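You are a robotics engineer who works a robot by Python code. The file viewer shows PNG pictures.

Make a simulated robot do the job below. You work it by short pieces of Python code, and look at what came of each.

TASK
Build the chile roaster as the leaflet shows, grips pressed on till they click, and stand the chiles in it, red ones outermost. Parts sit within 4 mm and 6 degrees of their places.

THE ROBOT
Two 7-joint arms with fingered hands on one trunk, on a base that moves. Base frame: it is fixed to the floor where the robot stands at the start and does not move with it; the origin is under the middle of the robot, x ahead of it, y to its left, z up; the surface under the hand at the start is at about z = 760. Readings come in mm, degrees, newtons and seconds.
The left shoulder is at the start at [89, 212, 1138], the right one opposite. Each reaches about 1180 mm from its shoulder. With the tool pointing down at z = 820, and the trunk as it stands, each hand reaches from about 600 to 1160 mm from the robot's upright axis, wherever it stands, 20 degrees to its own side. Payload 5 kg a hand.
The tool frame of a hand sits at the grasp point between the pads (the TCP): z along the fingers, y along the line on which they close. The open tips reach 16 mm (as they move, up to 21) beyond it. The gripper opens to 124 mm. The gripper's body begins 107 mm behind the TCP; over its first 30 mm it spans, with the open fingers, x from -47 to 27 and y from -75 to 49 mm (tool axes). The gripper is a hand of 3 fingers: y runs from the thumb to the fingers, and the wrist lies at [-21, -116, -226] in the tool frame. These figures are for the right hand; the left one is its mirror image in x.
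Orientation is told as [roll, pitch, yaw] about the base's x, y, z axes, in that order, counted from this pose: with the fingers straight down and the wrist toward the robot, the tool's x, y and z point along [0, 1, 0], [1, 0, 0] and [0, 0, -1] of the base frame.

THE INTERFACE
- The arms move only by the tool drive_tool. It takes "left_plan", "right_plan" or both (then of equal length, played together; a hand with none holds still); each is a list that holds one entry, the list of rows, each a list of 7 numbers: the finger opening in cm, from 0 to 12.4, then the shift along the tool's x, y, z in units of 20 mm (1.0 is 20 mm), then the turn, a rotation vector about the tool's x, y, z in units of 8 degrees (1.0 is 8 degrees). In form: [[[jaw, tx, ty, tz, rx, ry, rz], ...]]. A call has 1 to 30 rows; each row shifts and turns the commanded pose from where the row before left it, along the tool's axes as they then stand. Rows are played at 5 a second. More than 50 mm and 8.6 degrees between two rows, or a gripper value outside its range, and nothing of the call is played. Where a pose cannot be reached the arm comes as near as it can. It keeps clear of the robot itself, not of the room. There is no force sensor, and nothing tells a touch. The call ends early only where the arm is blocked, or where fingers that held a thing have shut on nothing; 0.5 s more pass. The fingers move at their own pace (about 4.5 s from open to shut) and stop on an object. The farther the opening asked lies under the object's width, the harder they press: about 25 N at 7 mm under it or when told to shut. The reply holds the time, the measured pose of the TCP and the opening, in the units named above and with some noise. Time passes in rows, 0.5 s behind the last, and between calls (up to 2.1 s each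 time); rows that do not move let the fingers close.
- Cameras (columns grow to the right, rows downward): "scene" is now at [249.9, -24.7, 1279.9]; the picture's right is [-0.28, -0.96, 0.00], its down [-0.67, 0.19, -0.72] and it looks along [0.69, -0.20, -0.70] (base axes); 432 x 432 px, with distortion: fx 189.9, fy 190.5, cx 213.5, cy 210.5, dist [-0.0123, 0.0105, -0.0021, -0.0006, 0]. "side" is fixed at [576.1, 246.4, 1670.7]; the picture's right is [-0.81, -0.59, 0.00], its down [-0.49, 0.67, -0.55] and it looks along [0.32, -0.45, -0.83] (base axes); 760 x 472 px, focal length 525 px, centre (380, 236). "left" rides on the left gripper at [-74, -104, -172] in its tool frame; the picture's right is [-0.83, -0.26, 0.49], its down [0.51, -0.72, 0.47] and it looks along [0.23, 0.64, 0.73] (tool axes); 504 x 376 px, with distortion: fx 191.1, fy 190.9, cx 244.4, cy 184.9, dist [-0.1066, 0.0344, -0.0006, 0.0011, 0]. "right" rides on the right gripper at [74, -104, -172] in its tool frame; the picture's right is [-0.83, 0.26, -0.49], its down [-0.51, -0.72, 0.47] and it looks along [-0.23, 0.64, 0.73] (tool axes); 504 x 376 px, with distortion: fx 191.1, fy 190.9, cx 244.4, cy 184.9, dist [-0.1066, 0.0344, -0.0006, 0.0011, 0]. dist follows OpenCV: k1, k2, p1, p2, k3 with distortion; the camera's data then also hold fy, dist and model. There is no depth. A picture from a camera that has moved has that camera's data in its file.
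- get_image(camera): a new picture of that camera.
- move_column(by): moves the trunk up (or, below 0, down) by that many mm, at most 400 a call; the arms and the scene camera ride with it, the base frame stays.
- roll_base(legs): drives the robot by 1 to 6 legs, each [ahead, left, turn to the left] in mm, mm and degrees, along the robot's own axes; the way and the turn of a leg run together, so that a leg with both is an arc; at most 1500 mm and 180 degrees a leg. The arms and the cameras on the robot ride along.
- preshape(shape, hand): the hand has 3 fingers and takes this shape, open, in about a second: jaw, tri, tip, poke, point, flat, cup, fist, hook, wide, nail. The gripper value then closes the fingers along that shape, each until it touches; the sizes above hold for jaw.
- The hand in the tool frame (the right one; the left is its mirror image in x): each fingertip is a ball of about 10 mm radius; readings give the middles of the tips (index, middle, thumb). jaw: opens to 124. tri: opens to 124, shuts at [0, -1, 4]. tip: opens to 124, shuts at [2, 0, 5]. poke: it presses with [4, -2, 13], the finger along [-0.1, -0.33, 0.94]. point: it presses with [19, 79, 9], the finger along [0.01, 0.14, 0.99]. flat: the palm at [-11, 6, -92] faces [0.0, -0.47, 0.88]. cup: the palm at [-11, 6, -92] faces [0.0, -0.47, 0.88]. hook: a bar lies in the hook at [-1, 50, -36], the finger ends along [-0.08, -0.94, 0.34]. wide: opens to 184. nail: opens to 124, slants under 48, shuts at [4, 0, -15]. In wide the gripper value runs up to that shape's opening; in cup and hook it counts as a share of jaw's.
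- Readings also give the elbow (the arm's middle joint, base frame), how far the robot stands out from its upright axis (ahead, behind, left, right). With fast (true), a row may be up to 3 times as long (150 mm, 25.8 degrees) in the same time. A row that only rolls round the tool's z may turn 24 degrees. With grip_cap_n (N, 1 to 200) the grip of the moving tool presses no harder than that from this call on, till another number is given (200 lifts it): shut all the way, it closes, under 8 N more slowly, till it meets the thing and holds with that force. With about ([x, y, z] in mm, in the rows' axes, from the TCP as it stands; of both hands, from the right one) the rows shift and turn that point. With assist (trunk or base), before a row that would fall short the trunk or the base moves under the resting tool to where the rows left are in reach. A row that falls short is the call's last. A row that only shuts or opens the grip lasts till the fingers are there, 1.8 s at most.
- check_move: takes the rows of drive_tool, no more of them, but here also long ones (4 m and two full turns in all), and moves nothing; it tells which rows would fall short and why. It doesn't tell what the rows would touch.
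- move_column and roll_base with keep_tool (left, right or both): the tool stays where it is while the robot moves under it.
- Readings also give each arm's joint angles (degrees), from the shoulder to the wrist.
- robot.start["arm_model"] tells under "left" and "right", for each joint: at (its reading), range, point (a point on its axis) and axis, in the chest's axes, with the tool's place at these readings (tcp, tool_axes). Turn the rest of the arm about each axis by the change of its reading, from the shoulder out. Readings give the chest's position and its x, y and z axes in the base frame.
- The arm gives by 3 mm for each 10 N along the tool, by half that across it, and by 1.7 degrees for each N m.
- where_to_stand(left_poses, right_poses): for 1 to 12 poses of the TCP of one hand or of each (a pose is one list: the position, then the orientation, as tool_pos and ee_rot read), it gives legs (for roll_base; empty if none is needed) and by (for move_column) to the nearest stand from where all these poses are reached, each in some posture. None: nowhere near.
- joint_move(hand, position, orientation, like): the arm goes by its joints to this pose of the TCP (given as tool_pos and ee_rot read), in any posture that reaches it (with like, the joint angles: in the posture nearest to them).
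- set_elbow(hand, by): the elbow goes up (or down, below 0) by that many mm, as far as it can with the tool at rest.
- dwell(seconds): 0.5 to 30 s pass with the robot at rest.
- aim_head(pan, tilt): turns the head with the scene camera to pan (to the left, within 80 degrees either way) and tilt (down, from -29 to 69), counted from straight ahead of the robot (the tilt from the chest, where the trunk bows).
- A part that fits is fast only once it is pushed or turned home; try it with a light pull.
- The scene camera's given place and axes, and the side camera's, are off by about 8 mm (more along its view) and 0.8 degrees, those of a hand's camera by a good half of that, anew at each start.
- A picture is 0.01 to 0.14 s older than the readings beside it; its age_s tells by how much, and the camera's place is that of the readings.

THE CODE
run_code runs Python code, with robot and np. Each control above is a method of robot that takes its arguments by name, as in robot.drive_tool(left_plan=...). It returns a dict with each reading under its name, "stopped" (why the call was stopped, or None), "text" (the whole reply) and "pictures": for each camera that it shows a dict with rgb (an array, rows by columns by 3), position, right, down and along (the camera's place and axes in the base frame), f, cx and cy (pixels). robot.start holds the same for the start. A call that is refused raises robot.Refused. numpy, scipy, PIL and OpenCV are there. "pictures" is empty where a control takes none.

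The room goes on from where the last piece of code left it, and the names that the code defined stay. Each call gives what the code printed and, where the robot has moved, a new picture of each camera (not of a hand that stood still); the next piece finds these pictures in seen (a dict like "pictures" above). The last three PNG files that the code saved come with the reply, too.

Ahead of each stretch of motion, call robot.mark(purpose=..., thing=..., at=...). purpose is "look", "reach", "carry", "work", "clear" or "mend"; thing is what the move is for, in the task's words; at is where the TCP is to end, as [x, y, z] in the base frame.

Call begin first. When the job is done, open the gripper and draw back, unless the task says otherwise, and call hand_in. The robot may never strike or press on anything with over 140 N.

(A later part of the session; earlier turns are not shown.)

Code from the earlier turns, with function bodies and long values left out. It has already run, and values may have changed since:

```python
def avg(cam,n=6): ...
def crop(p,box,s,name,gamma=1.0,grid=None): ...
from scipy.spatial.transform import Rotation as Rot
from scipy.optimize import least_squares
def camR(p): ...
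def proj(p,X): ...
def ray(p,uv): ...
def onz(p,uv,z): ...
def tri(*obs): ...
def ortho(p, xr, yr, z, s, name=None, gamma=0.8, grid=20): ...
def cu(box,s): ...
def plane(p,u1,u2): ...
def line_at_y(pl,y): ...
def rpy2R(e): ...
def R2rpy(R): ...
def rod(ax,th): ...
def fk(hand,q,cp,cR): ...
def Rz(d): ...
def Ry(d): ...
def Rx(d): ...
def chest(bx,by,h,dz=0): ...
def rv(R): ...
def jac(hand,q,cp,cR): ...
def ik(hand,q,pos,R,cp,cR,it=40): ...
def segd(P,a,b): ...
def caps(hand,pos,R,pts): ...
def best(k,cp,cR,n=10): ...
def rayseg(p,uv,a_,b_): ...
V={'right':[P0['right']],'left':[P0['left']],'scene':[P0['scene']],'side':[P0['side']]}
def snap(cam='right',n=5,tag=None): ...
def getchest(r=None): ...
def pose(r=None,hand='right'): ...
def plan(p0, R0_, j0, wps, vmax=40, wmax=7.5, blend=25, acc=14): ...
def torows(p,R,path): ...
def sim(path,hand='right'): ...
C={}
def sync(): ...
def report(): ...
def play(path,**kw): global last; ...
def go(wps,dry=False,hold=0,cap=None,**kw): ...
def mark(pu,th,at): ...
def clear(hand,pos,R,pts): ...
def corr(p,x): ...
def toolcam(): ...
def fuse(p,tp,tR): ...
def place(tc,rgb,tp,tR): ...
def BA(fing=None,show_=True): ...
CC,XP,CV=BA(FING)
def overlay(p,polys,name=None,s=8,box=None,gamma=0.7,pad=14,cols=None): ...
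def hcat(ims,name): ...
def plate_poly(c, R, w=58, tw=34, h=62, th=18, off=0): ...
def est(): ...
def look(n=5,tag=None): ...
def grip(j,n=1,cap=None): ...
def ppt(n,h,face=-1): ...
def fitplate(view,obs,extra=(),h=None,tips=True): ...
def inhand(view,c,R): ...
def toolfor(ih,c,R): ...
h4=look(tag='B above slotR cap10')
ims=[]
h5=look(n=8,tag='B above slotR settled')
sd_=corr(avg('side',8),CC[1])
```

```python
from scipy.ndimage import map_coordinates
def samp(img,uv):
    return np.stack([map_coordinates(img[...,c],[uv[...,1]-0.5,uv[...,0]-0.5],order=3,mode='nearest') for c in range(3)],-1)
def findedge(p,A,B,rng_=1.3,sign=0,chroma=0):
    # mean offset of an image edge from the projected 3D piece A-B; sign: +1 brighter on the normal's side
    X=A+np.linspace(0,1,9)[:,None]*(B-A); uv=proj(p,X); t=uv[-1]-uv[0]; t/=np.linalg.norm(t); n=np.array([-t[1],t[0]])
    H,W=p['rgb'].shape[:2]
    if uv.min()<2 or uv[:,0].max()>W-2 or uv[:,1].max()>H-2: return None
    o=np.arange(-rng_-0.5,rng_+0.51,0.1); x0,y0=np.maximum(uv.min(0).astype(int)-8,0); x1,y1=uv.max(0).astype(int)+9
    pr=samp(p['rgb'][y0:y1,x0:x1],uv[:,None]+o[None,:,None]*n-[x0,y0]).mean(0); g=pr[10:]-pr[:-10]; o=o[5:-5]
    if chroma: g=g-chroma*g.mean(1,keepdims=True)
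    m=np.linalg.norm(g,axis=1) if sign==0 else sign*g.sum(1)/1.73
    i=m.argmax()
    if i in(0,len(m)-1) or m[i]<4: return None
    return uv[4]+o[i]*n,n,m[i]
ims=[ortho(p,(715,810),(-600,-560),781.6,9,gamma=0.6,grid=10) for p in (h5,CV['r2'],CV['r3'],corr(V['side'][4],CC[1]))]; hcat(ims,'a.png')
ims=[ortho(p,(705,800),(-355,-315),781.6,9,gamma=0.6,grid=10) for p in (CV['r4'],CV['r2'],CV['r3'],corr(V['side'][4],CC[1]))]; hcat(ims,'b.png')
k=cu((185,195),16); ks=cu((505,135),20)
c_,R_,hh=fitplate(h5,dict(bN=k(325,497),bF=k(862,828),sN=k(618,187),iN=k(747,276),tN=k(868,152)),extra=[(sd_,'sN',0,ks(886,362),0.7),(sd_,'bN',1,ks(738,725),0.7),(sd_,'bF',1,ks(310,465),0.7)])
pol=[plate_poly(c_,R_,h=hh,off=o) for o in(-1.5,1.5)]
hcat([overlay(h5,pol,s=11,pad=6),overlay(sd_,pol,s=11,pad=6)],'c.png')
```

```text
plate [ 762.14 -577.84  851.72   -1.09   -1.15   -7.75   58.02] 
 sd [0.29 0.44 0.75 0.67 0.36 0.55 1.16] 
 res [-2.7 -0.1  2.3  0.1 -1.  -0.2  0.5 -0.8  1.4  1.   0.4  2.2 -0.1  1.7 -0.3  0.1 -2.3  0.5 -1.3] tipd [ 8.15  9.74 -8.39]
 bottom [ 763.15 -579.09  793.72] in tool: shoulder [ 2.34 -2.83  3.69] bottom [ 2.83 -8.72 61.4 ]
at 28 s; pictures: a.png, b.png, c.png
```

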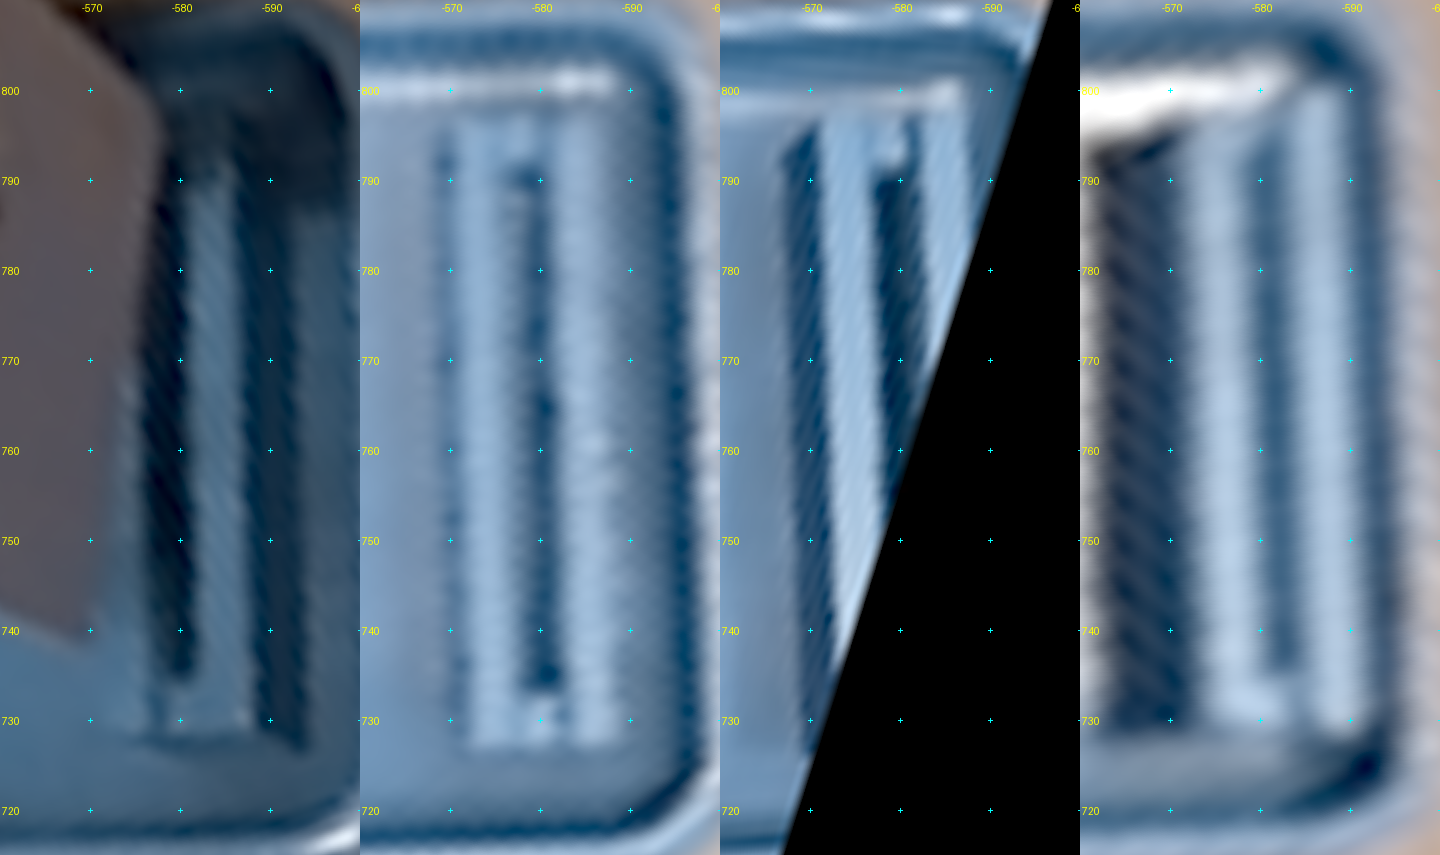

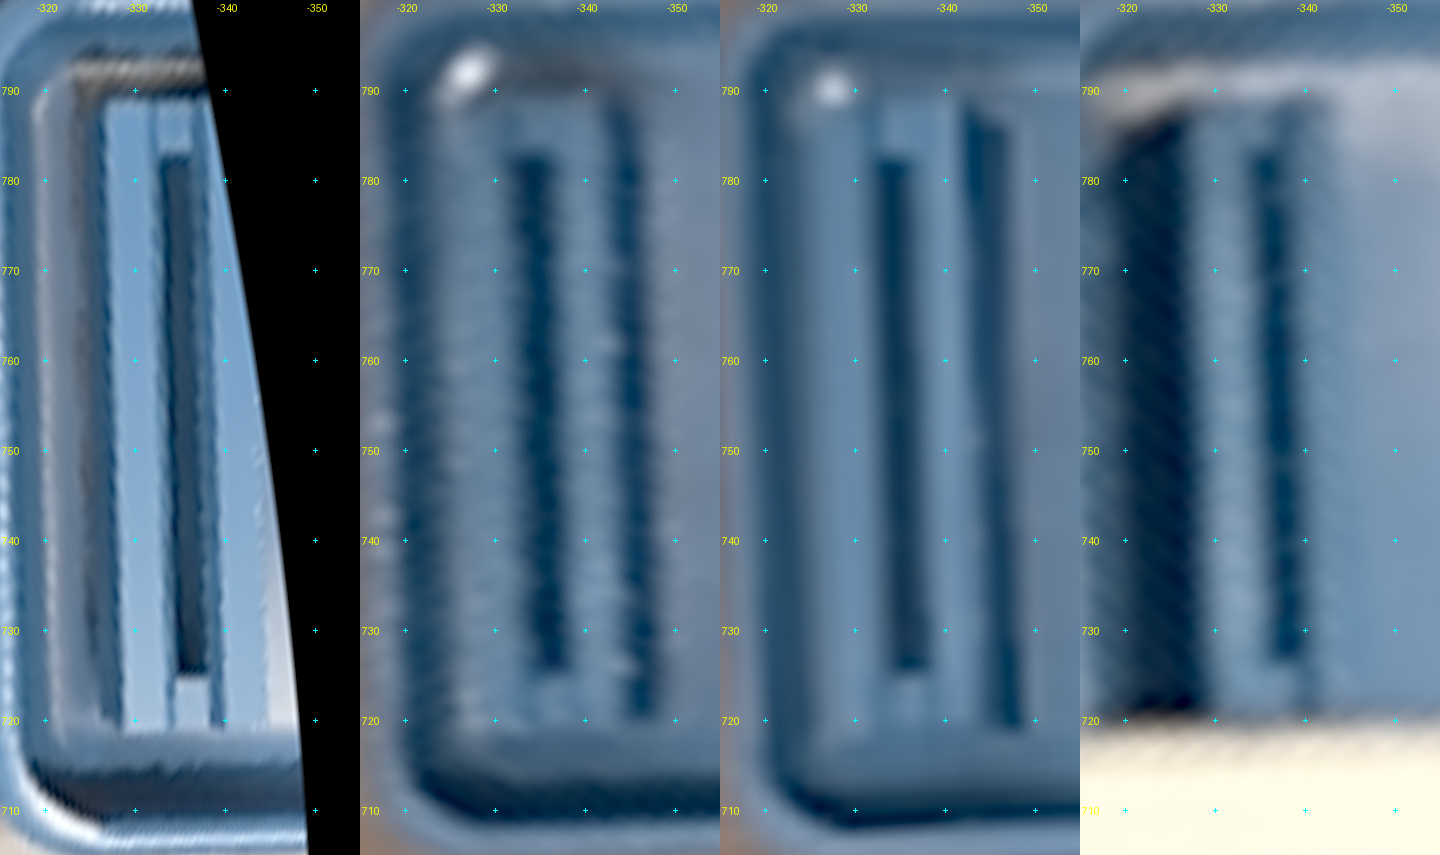

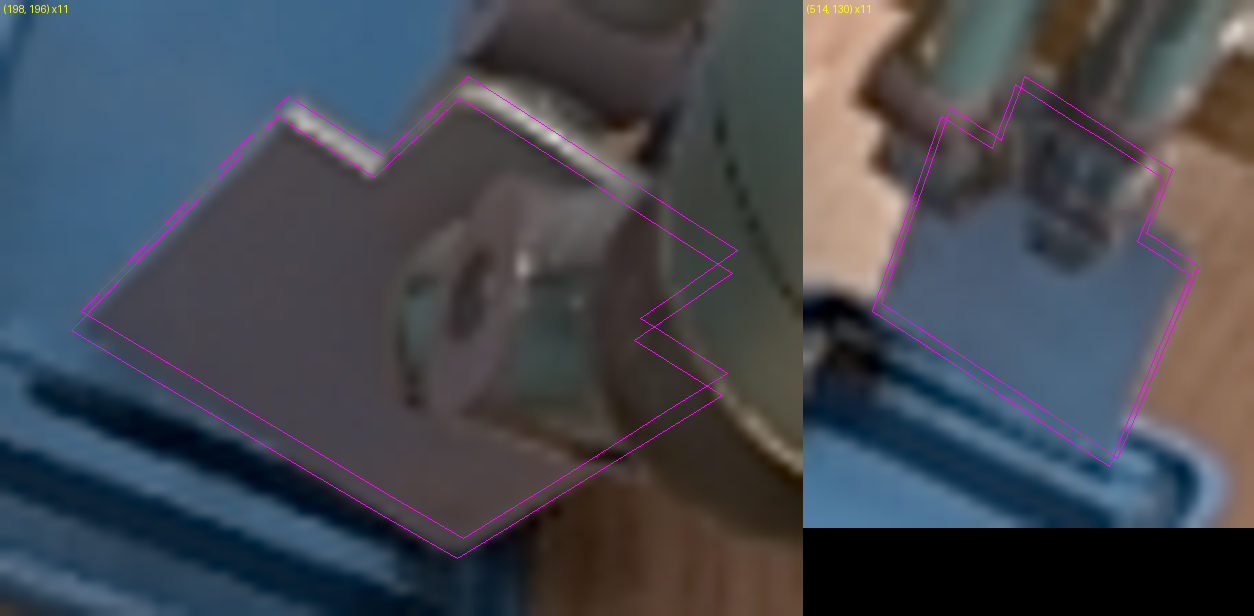

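```python
def edgefit(x0,segs,prior=None,it=4,rng_=1.3,verbose=True):
    # segs(x) -> list of (cam,A,B,pieces,sigma_px,sign,chroma)
    x=np.array(x0,float)
    for t in range(it):
        obs=[]
        for i,(cam,A,B,n,sg,sign,ch) in enumerate(segs(x)):
            for j in range(n):
                e=findedge(cam,A+(B-A)*j/n,A+(B-A)*(j+1)/n,rng_ if t<it-1 else min(rng_,1.0),sign,ch)
                if e: obs.append((i,(j+.5)/n,e[0],e[1]))
        def res(x):
            S_=segs(x); r_=[(proj(S_[i][0],S_[i][1]+(S_[i][2]-S_[i][1])*f)-uv)@n/S_[i][4] for i,f,uv,n in obs]
            return np.r_[r_,prior(x) if prior else []]
        so=least_squares(res,x,loss='soft_l1',f_scale=1.5); x=so.x
    if verbose:
        print('fit',x,'\n sd',np.sqrt(np.diag(np.linalg.pinv(so.jac.T@so.jac))))
        print(' res',{i:[round(float(so.fun[m]),1) for m,o in enumerate(obs) if o[0]==i] for i in range(len(segs(x)))},so.fun[len(obs):].round(1))
    return x
E=lambda e:Rot.from_euler('xyz',e,degrees=True).as_matrix()
def plate_fit2(view,x0,side=None,h=(59,2),w=(56,1.0),bottom=(0.05,0.95),far=(0.03,0.25),near=(0.05,0.95)):
    T=np.array(view['tips'])@view['tR'].T+view['tp']
    def segs(x):
        R=E(x[3:6]); h_,w_,th=x[6:9]; W=lambda a,b,c:x[:3]+R@[a,b,c]; t=1.5; tw=34
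        s=[(view,W(-w_/2+1.5,-t,0),W(-tw/2-1.5,-t,0),1,0.3,-1,0),(view,W(-w_/2+1.5,t,0),W(-tw/2-1.5,t,0),1,0.3,1,0),
           (view,W(-tw/2+2,-t,th),W(-tw/2+14,-t,th),2,0.4,-1,0),(view,W(-w_/2,t,-h_*near[0]),W(-w_/2,t,-h_*near[1]),4,0.3,0,0.7)]
        if bottom: s.append((view,W(w_*(bottom[0]-.5),-t,-h_),W(w_*(bottom[1]-.5),-t,-h_),6,0.25,0,0))
        if far: s.append((view,W(w_/2,-t,-h_*(1-far[0])),W(w_/2,-t,-h_*(1-far[1])),2,0.25,0,0))
        if side: s+=[(side,W(-w_/2,-t/2,-3),W(-w_/2,-t/2,-h_+10),3,0.5,0,0),(side,W(w_/2,t,-30),W(w_/2,t,-h_+6),2,0.5,0,0),(side,W(-w_/2+1.5,-t,0),W(-tw/2-1.5,-t,0),1,0.5,0,0)]
        return s
    def prior(x):
        d=(T-x[:3])@E(x[3:6])[:,1]
        return [(d[0]-d[1])/1.0,((d[0]+d[1])/2+d[2])/1.2,(x[6]-h[0])/h[1],(x[7]-w[0])/w[1],(x[8]-18)/0.7]
    x=edgefit(x0,segs,prior); R=E(x[3:6]); print(' bottom',x[:3]+R@[0,0,-x[6]]); return x
def ppol(x): return [plate_poly(x[:3],E(x[3:6]),w=x[7],h=x[6],th=x[8],off=o) for o in(-1.5,1.5)]
xB=plate_fit2(h5,np.r_[c_,-1.1,-1.1,-7.7,58,56,18],sd_)
hcat([overlay(h5,ppol(xB),s=11,pad=6),overlay(sd_,ppol(xB),s=11,pad=6)],'c.png')
```

```text
fit [ 763.14 -577.92  852.22   -1.06   -0.6    -6.73   59.04   56.8    18.79] 
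 sd [0.54 0.48 0.84 0.93 0.76 0.98 1.5  0.53 0.67]
 res {0: [-0.0], 1: [-1.7], 2: [0.6, 0.3], 3: [-0.3, -0.3, -0.3, -0.3], 4: [2.7, -3.4, -0.6, 0.5, 0.1], 5: [0.1, -0.3], 6: [-0.8, -1.2, -1.0], 7: [-0.2, -0.2], 8: [-1.8]} [-1.2  0.3  0.   0.8  1.1]
 bottom [ 763.63 -579.08  793.19]
at 28 s; pictures: c.png
```

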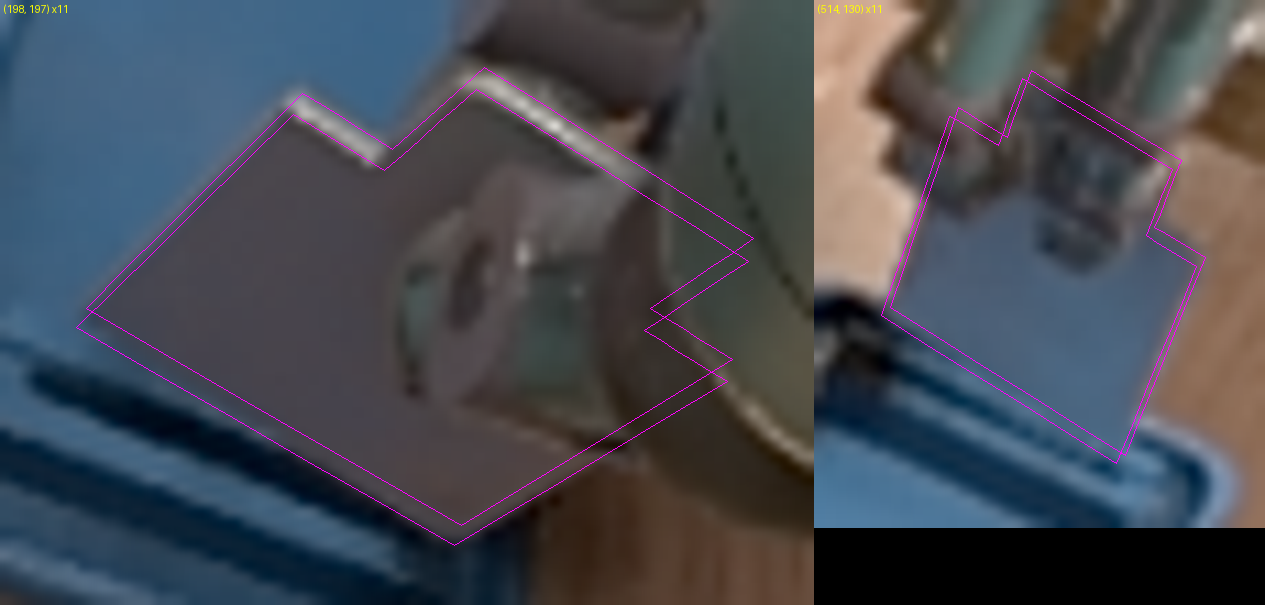

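```python
def correct(c,R,c2,R2):
    # commanded pose that takes the held part from measured (c,R) to (c2,R2)
    D=R2@R.T; return np.asarray(c2,float)+D@(C['p']-np.asarray(c,float)),D@C['R']
tp_,tR_=correct([763.2,-579.1,793.5],E([-1.1,-0.9,-7.3]),[762.8,-579.7,787.5],Rz(1.9)); print(tp_,R2rpy(tR_))
mark('carry','first end plate',tp_)
go([(tp_,tR_,0)],vmax=10,wmax=4,acc=10)
h6=look(n=8,tag='B just above slotR'); sd_=corr(avg('side',8),CC[1])
crop(h6,(185,195,260,260),16,'a.png',0.6,10)
crop(sd_,(505,135,555,185),20,'b.png',0.7,10)
hcat([ortho(h6,(715,810),(-600,-560),z,10,gamma=0.5,grid=10) for z in (784,787.5)],'c.png')
```

```text
[ 763.96 -577.49  849.71] [-0.86 -5.91 94.92]
t 28.8 stopped None pos [ 763.2 -577.9  850.3] rot [-0.7, -5.9, 94.7] open 0.0 | meas-cmd [-0.76 -0.41  0.59] [-0.02  0.15 -0.2 ]
   q [-43.8, 91.0, 43.2, 118.3, 120.3, -40.1, -68.5] elbow [525.8, -1014.9, 1242.0] chest [ 216.4 -399.3 1265. ] clear 195 fore-shelf tips [[9.5, 5.9, 5.8], [-15.9, 7.0, 5.0], [1.2, -11.9, 2.4]]
view 6 B just above slotR tool [ 763.57 -577.61  849.76] [-0.65 -5.9  94.69] minus cmd [-0.39 -0.11  0.05]
at 29 s; pictures: scene, right, side, a.png, b.png, c.png
```

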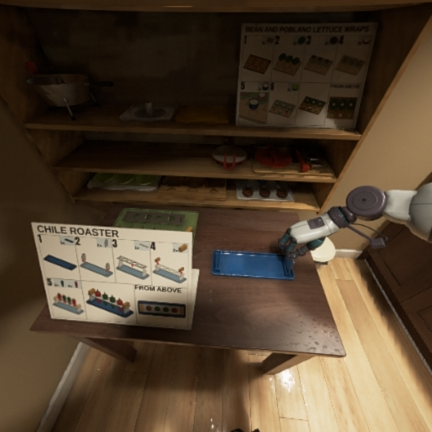

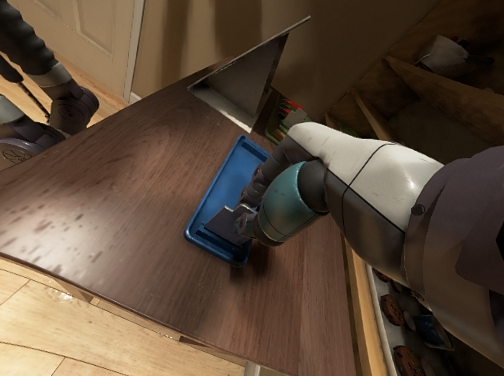

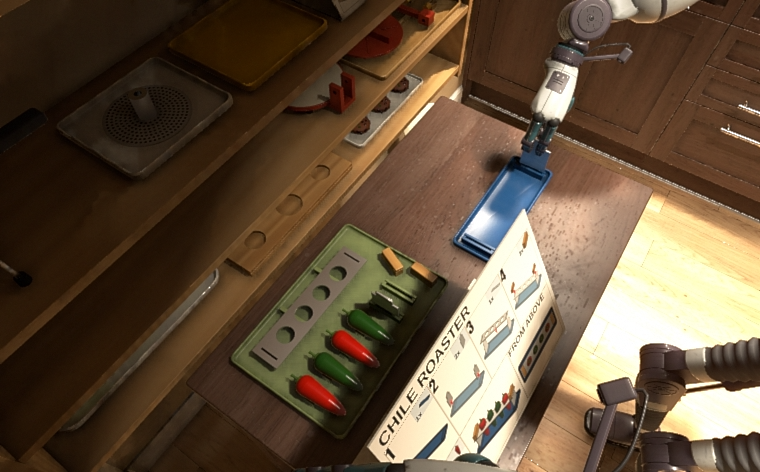

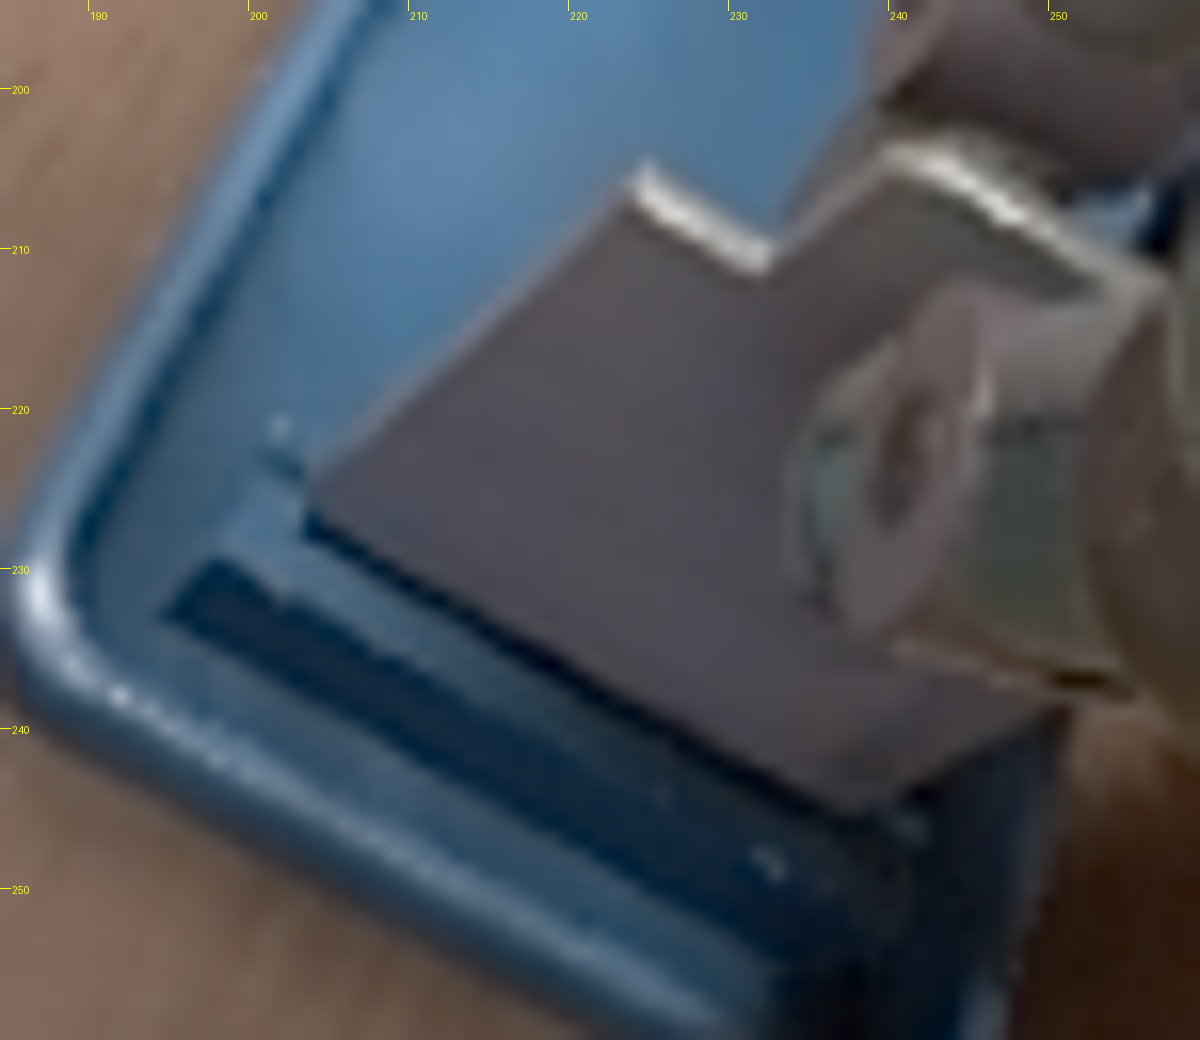

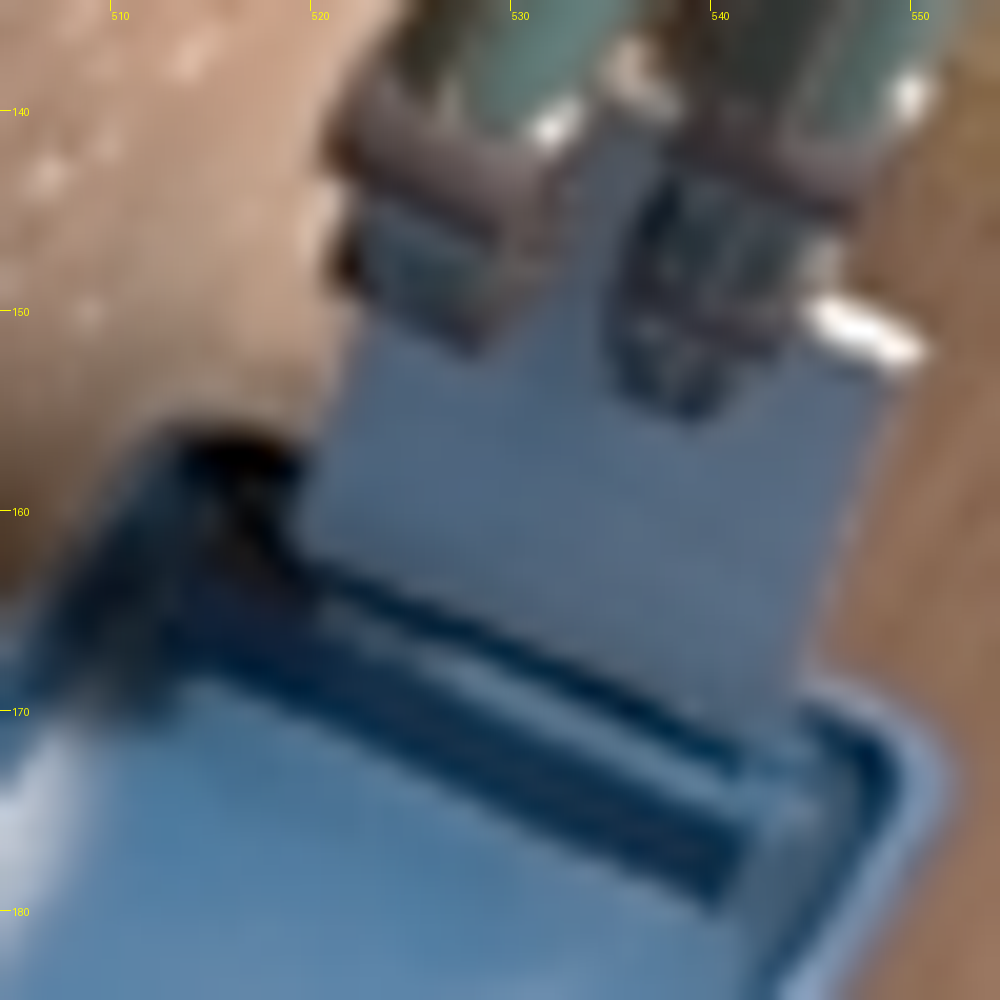

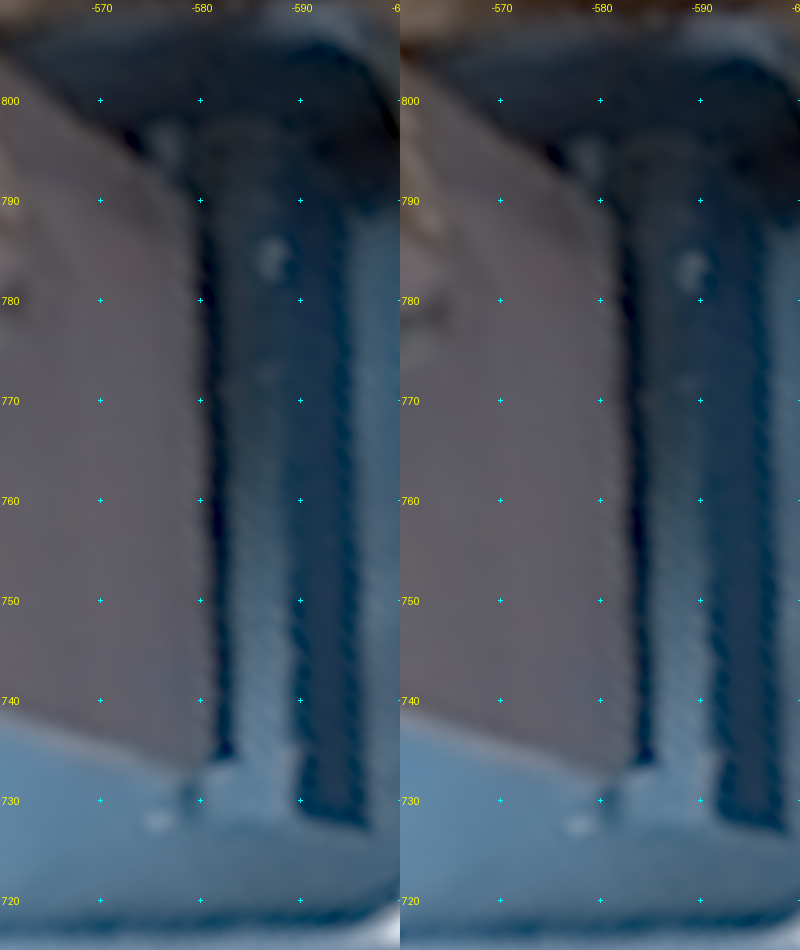

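```python
PW=56.6; PTW=34
c_,R_,hh=fitplate(h6,dict(bN=k(295,503),bF=k(850,813),sN=k(622,191),iN=k(757,280),tN=k(878,156)),extra=[(sd_,'sN',0,ks(918,362),0.7),(sd_,'bN',1,ks(775,755),0.7),(sd_,'bF',1,ks(290,548),0.7)],h=59)
tp_,tR_=correct([761.0,-581.2,787.6],R_,[763.1,-580.5,787.0],Rz(1.9)); print(tp_,R2rpy(tR_))
assert np.linalg.norm(rv(tR_@C['R'].T))<5
mark('carry','first end plate',tp_-[0,0,7])
play([(tp_,tR_,0),(tp_-[0,0,1],tR_,0),(tp_-[0,0,3],tR_,0),(tp_-[0,0,5],tR_,0),(tp_-[0,0,7],tR_,0)])
h7=look(n=8,tag='B entering'); sd_=corr(avg('side',8),CC[1])
crop(h7,(185,195,260,260),16,'a.png',0.6,10)
crop(sd_,(505,135,555,185),20,'b.png',0.7,10)
```

```text
plate [ 761.11 -580.13  846.39   -0.32    1.06    3.72   59.  ] 
 sd [0.22 0.42 0.56 0.37 0.27 0.56 0.05] 
 res [ 0.4  0.7 -0.  -0.6 -0.4  0.7 -0.9 -1.4  1.2  0.6  0.1  1.   0.2 -0.2  1.   0.1 -2.   0.1  0. ] tipd [ 8.69 10.09 -9.24]
 bottom [ 760.05 -580.53  787.4 ] in tool: shoulder [ 2.7  -2.65  3.08] bottom [ 4.46 -9.02 61.71]
[ 765.04 -577.27  849.18] [-1.93 -6.2  93.21]
t 30.1 stopped None pos [ 765.  -577.   842.6] rot [-1.8, -6.4, 93.3] open 0.0 | meas-cmd [-0.04  0.27  0.42] [0.19 0.14 0.1 ]
   q [-44.1, 90.5, 42.4, 118.6, 119.4, -37.3, -68.3] elbow [519.9, -1018.7, 1241.2] chest [ 216.3 -399.4 1265. ] clear 194 wrist-table tips [[9.5, 5.9, 5.8], [-15.9, 7.0, 5.0], [1.2, -11.9, 2.4]]
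view 7 B entering tool [ 764.44 -576.71  842.61] [-1.85 -6.43 93.24] minus cmd [-0.61  0.55  0.44]
at 30 s; pictures: scene, right, side, a.png, b.png
```

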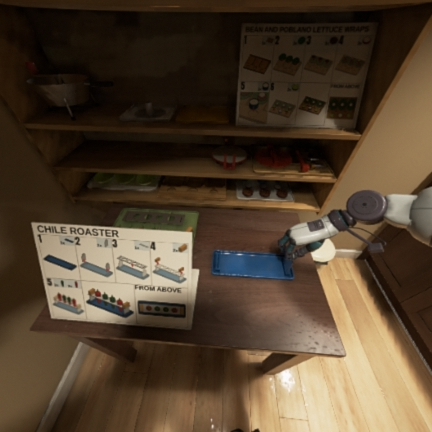

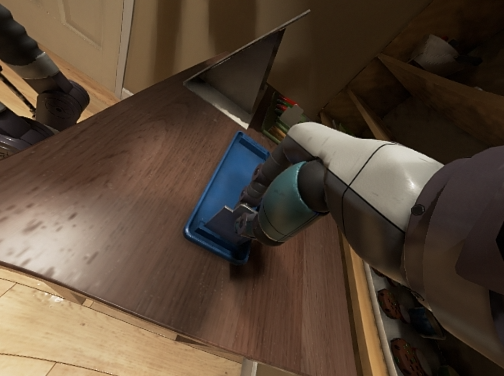

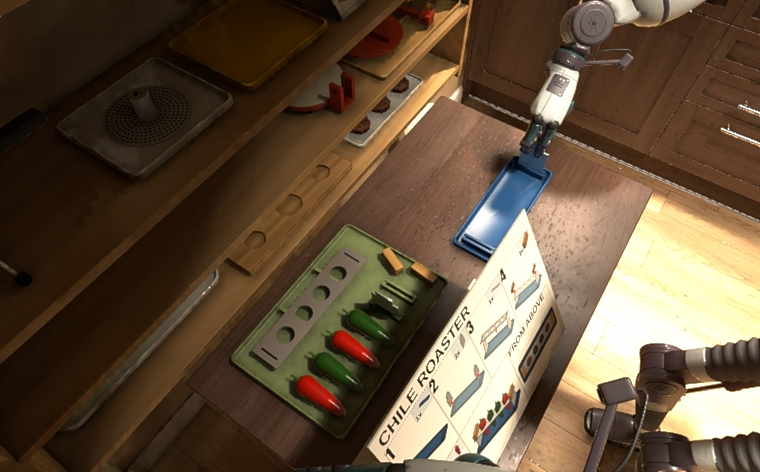

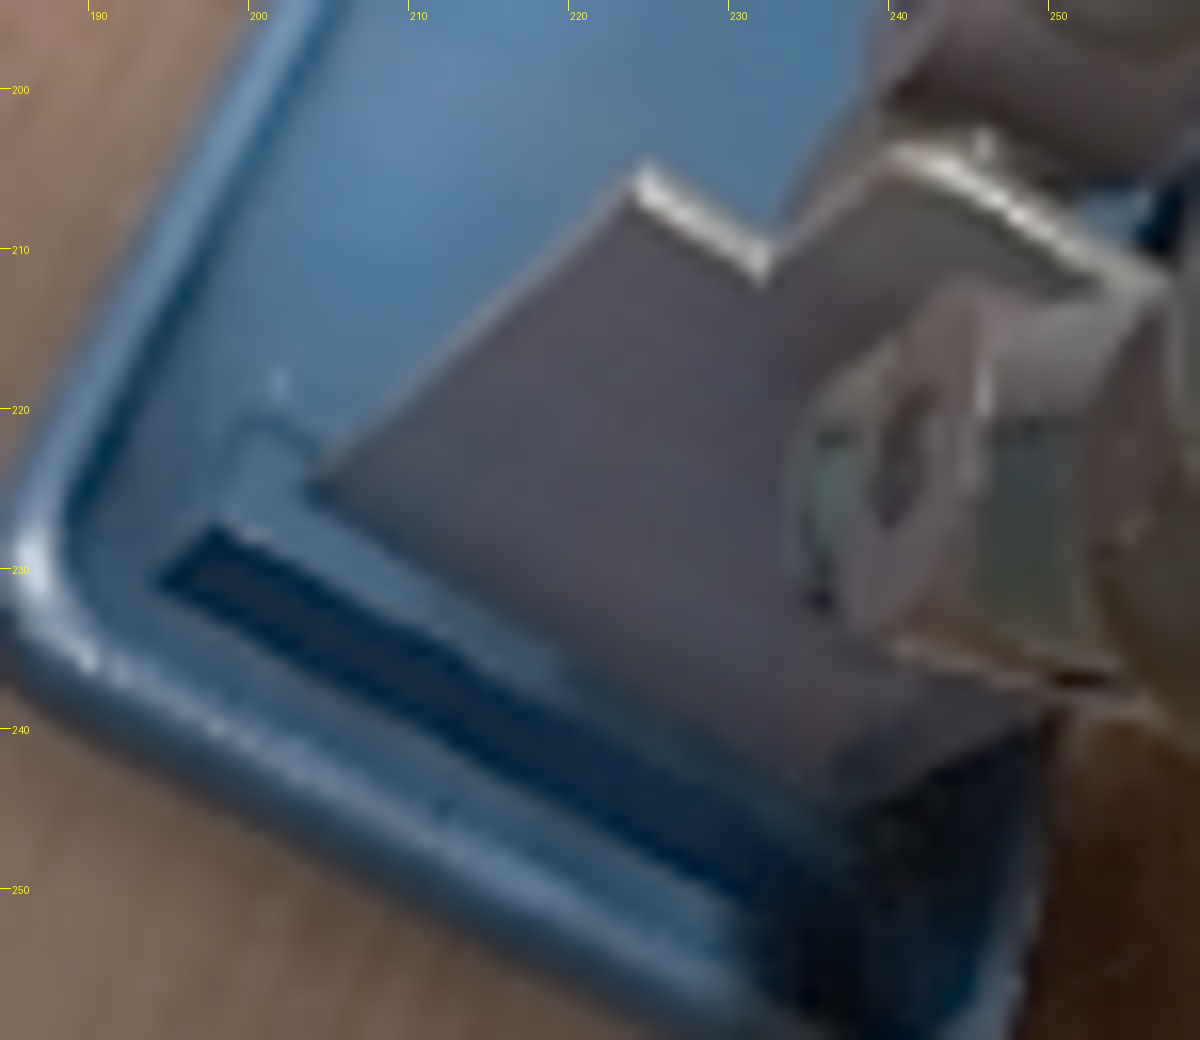

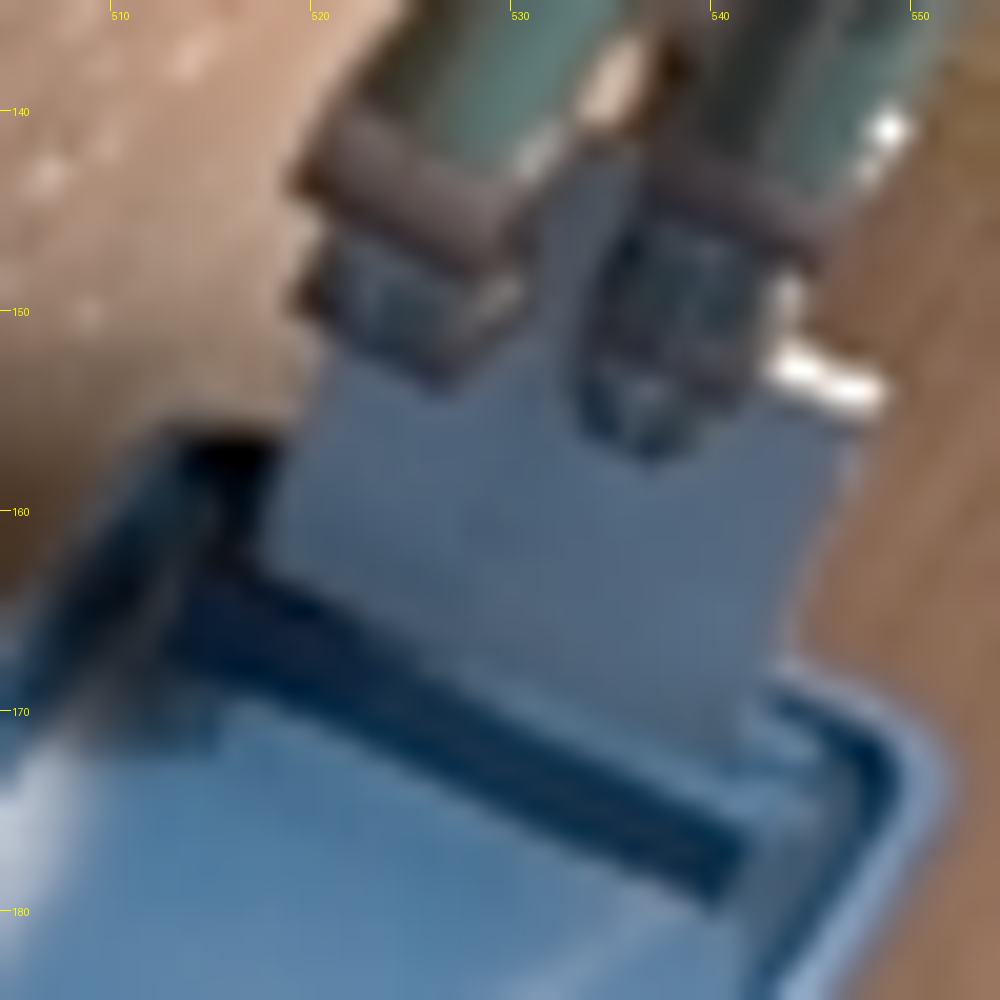

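```python
mark('carry','first end plate',C['p']-[0,0,11])
go([(C['p']-[0,0,11],C['R'],0)],vmax=3,acc=3)
h8=look(n=8,tag='B down'); sd_=corr(avg('side',8),CC[1])
crop(h8,(185,195,260,260),16,'a.png',0.6,10)
```

```text
t 31.5 stopped None pos [ 764.2 -576.1  830.7] rot [-1.9, -6.2, 93.2] open 0.0 | meas-cmd [-0.84  1.17 -0.48] [-0.    0.03 -0.01]
   q [-44.8, 91.4, 41.4, 118.0, 120.3, -35.7, -69.8] elbow [526.2, -1015.0, 1244.8] chest [ 216.2 -399.4 1265. ] clear 183 wrist-table tips [[9.5, 5.9, 5.8], [-14.4, 7.6, 5.1], [0.0, -11.9, 3.9]]
view 8 B down tool [ 764.64 -576.8   830.61] [-1.95 -6.31 93.2 ] minus cmd [-0.41  0.47 -0.57]
at 32 s; pictures: scene, right, side, a.png
```

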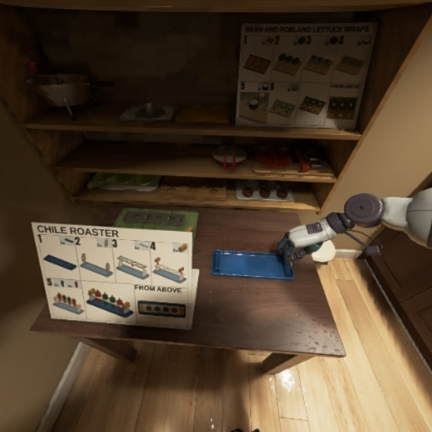

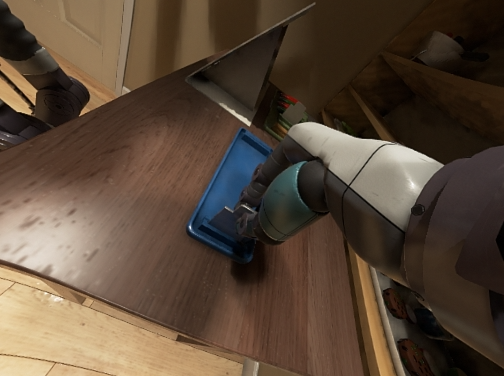

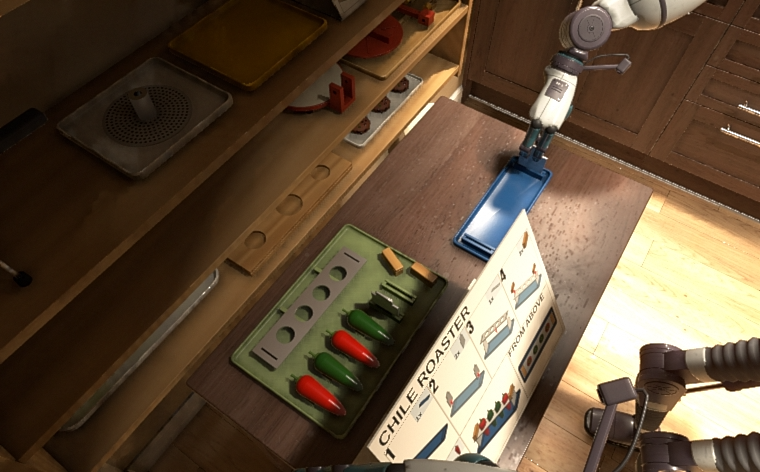

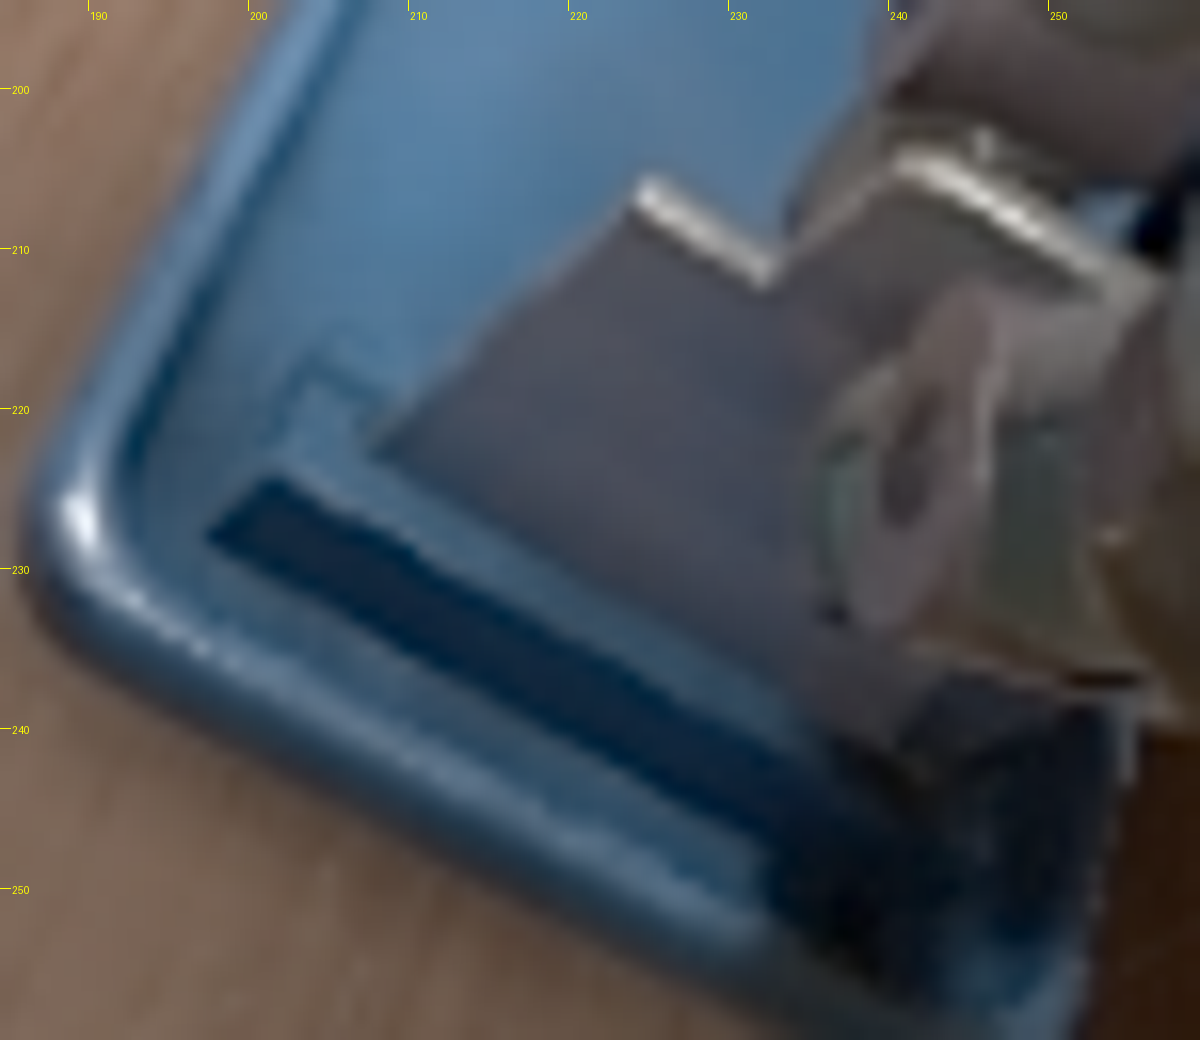

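```python
mark('work','first end plate',C['p']-[0,0,3.5])
go([(C['p']-[0,0,3.5],C['R'],0)],vmax=2,acc=3)
h9=look(n=8,tag='B seated')
crop(h9,(185,195,260,260),16,'a.png',0.6,10)
```

```text
t 32.2 stopped None pos [ 764.  -577.   830.1] rot [-2.0, -6.4, 93.2] open 0.0 | meas-cmd [-1.04  0.27  2.42] [ 0.2  -0.06 -0.02]
   q [-44.9, 91.6, 41.3, 118.0, 120.5, -35.4, -70.0] elbow [528.5, -1015.2, 1244.1] chest [ 215.6 -399.3 1265.1] clear 182 wrist-table tips [[9.5, 5.9, 5.8], [-16.0, 5.7, 4.9], [0.1, -12.1, 2.8]]
view 9 B seated tool [ 764.49 -576.87  829.94] [-2.02 -6.39 93.24] minus cmd [-0.56  0.4   2.26]
at 32 s; pictures: scene, side, a.png
```

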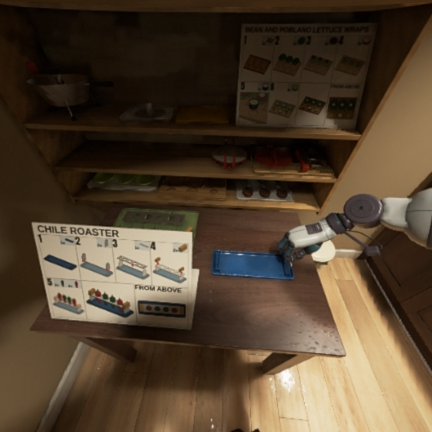

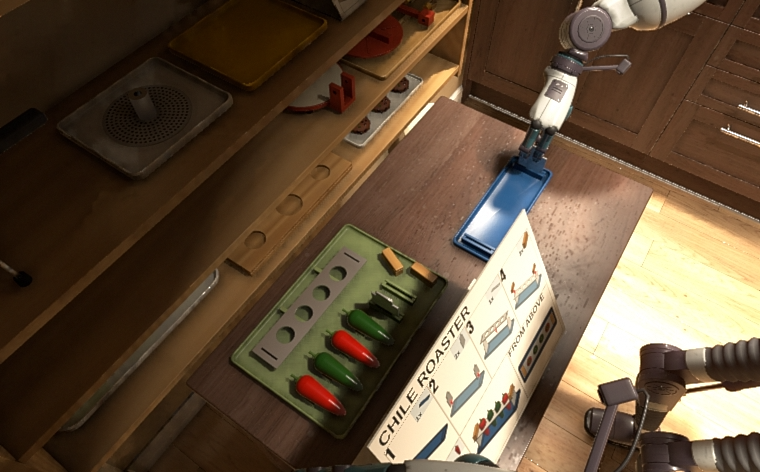

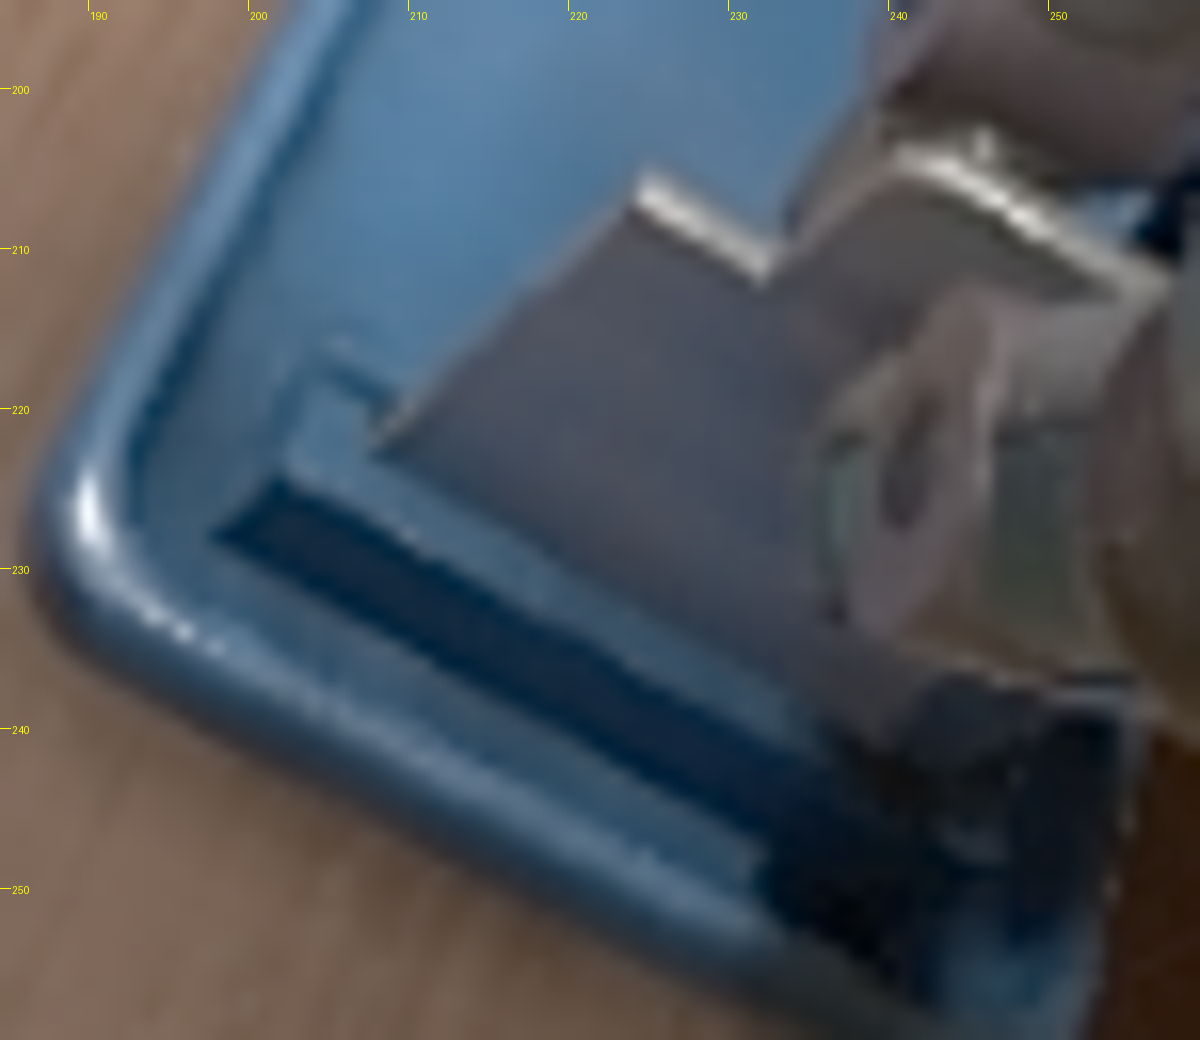

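```python
p_=C['p'].copy(); R_=C['R'].copy()
mark('clear','first end plate',[764,-577,890])
play([(p_+[0,0,2],R_,0),(p_+[0,0,2],R_,22)]+plan(p_+[0,0,2],R_,22,[(p_+[0,0,35],R_,22),([764,-577,890],rpy2R([0,-5,89]),22)],vmax=18,acc=7))
h10=look(n=8,tag='B released'); sd_=corr(avg('side',8),CC[1])
crop(h10,(170,195,260,280),12,'a.png',0.6,10)
crop(sd_,(505,135,555,185),20,'b.png',0.7,10)
```

```text
t 35.3 stopped None pos [ 763.5 -576.5  889.5] rot [0.1, -5.1, 89.0] open 22.1 | meas-cmd [-0.5  0.5 -0.5] [0.1  0.1  0.01]
   q [-39.2, 87.1, 45.1, 121.9, 113.1, -43.5, -55.2] elbow [499.3, -1029.7, 1233.8] chest [ 216.1 -399.5 1265. ] clear 206 fore-shelf tips [[8.8, 20.8, 5.3], [-14.1, 21.1, 4.8], [-0.4, -21.5, 2.7]]
view 10 B released tool [ 763.6  -576.65  889.4 ] [ 0.01 -5.11 89.02] minus cmd [-0.4   0.35 -0.6 ]
at 35 s; pictures: scene, right, side, a.png, b.png
```

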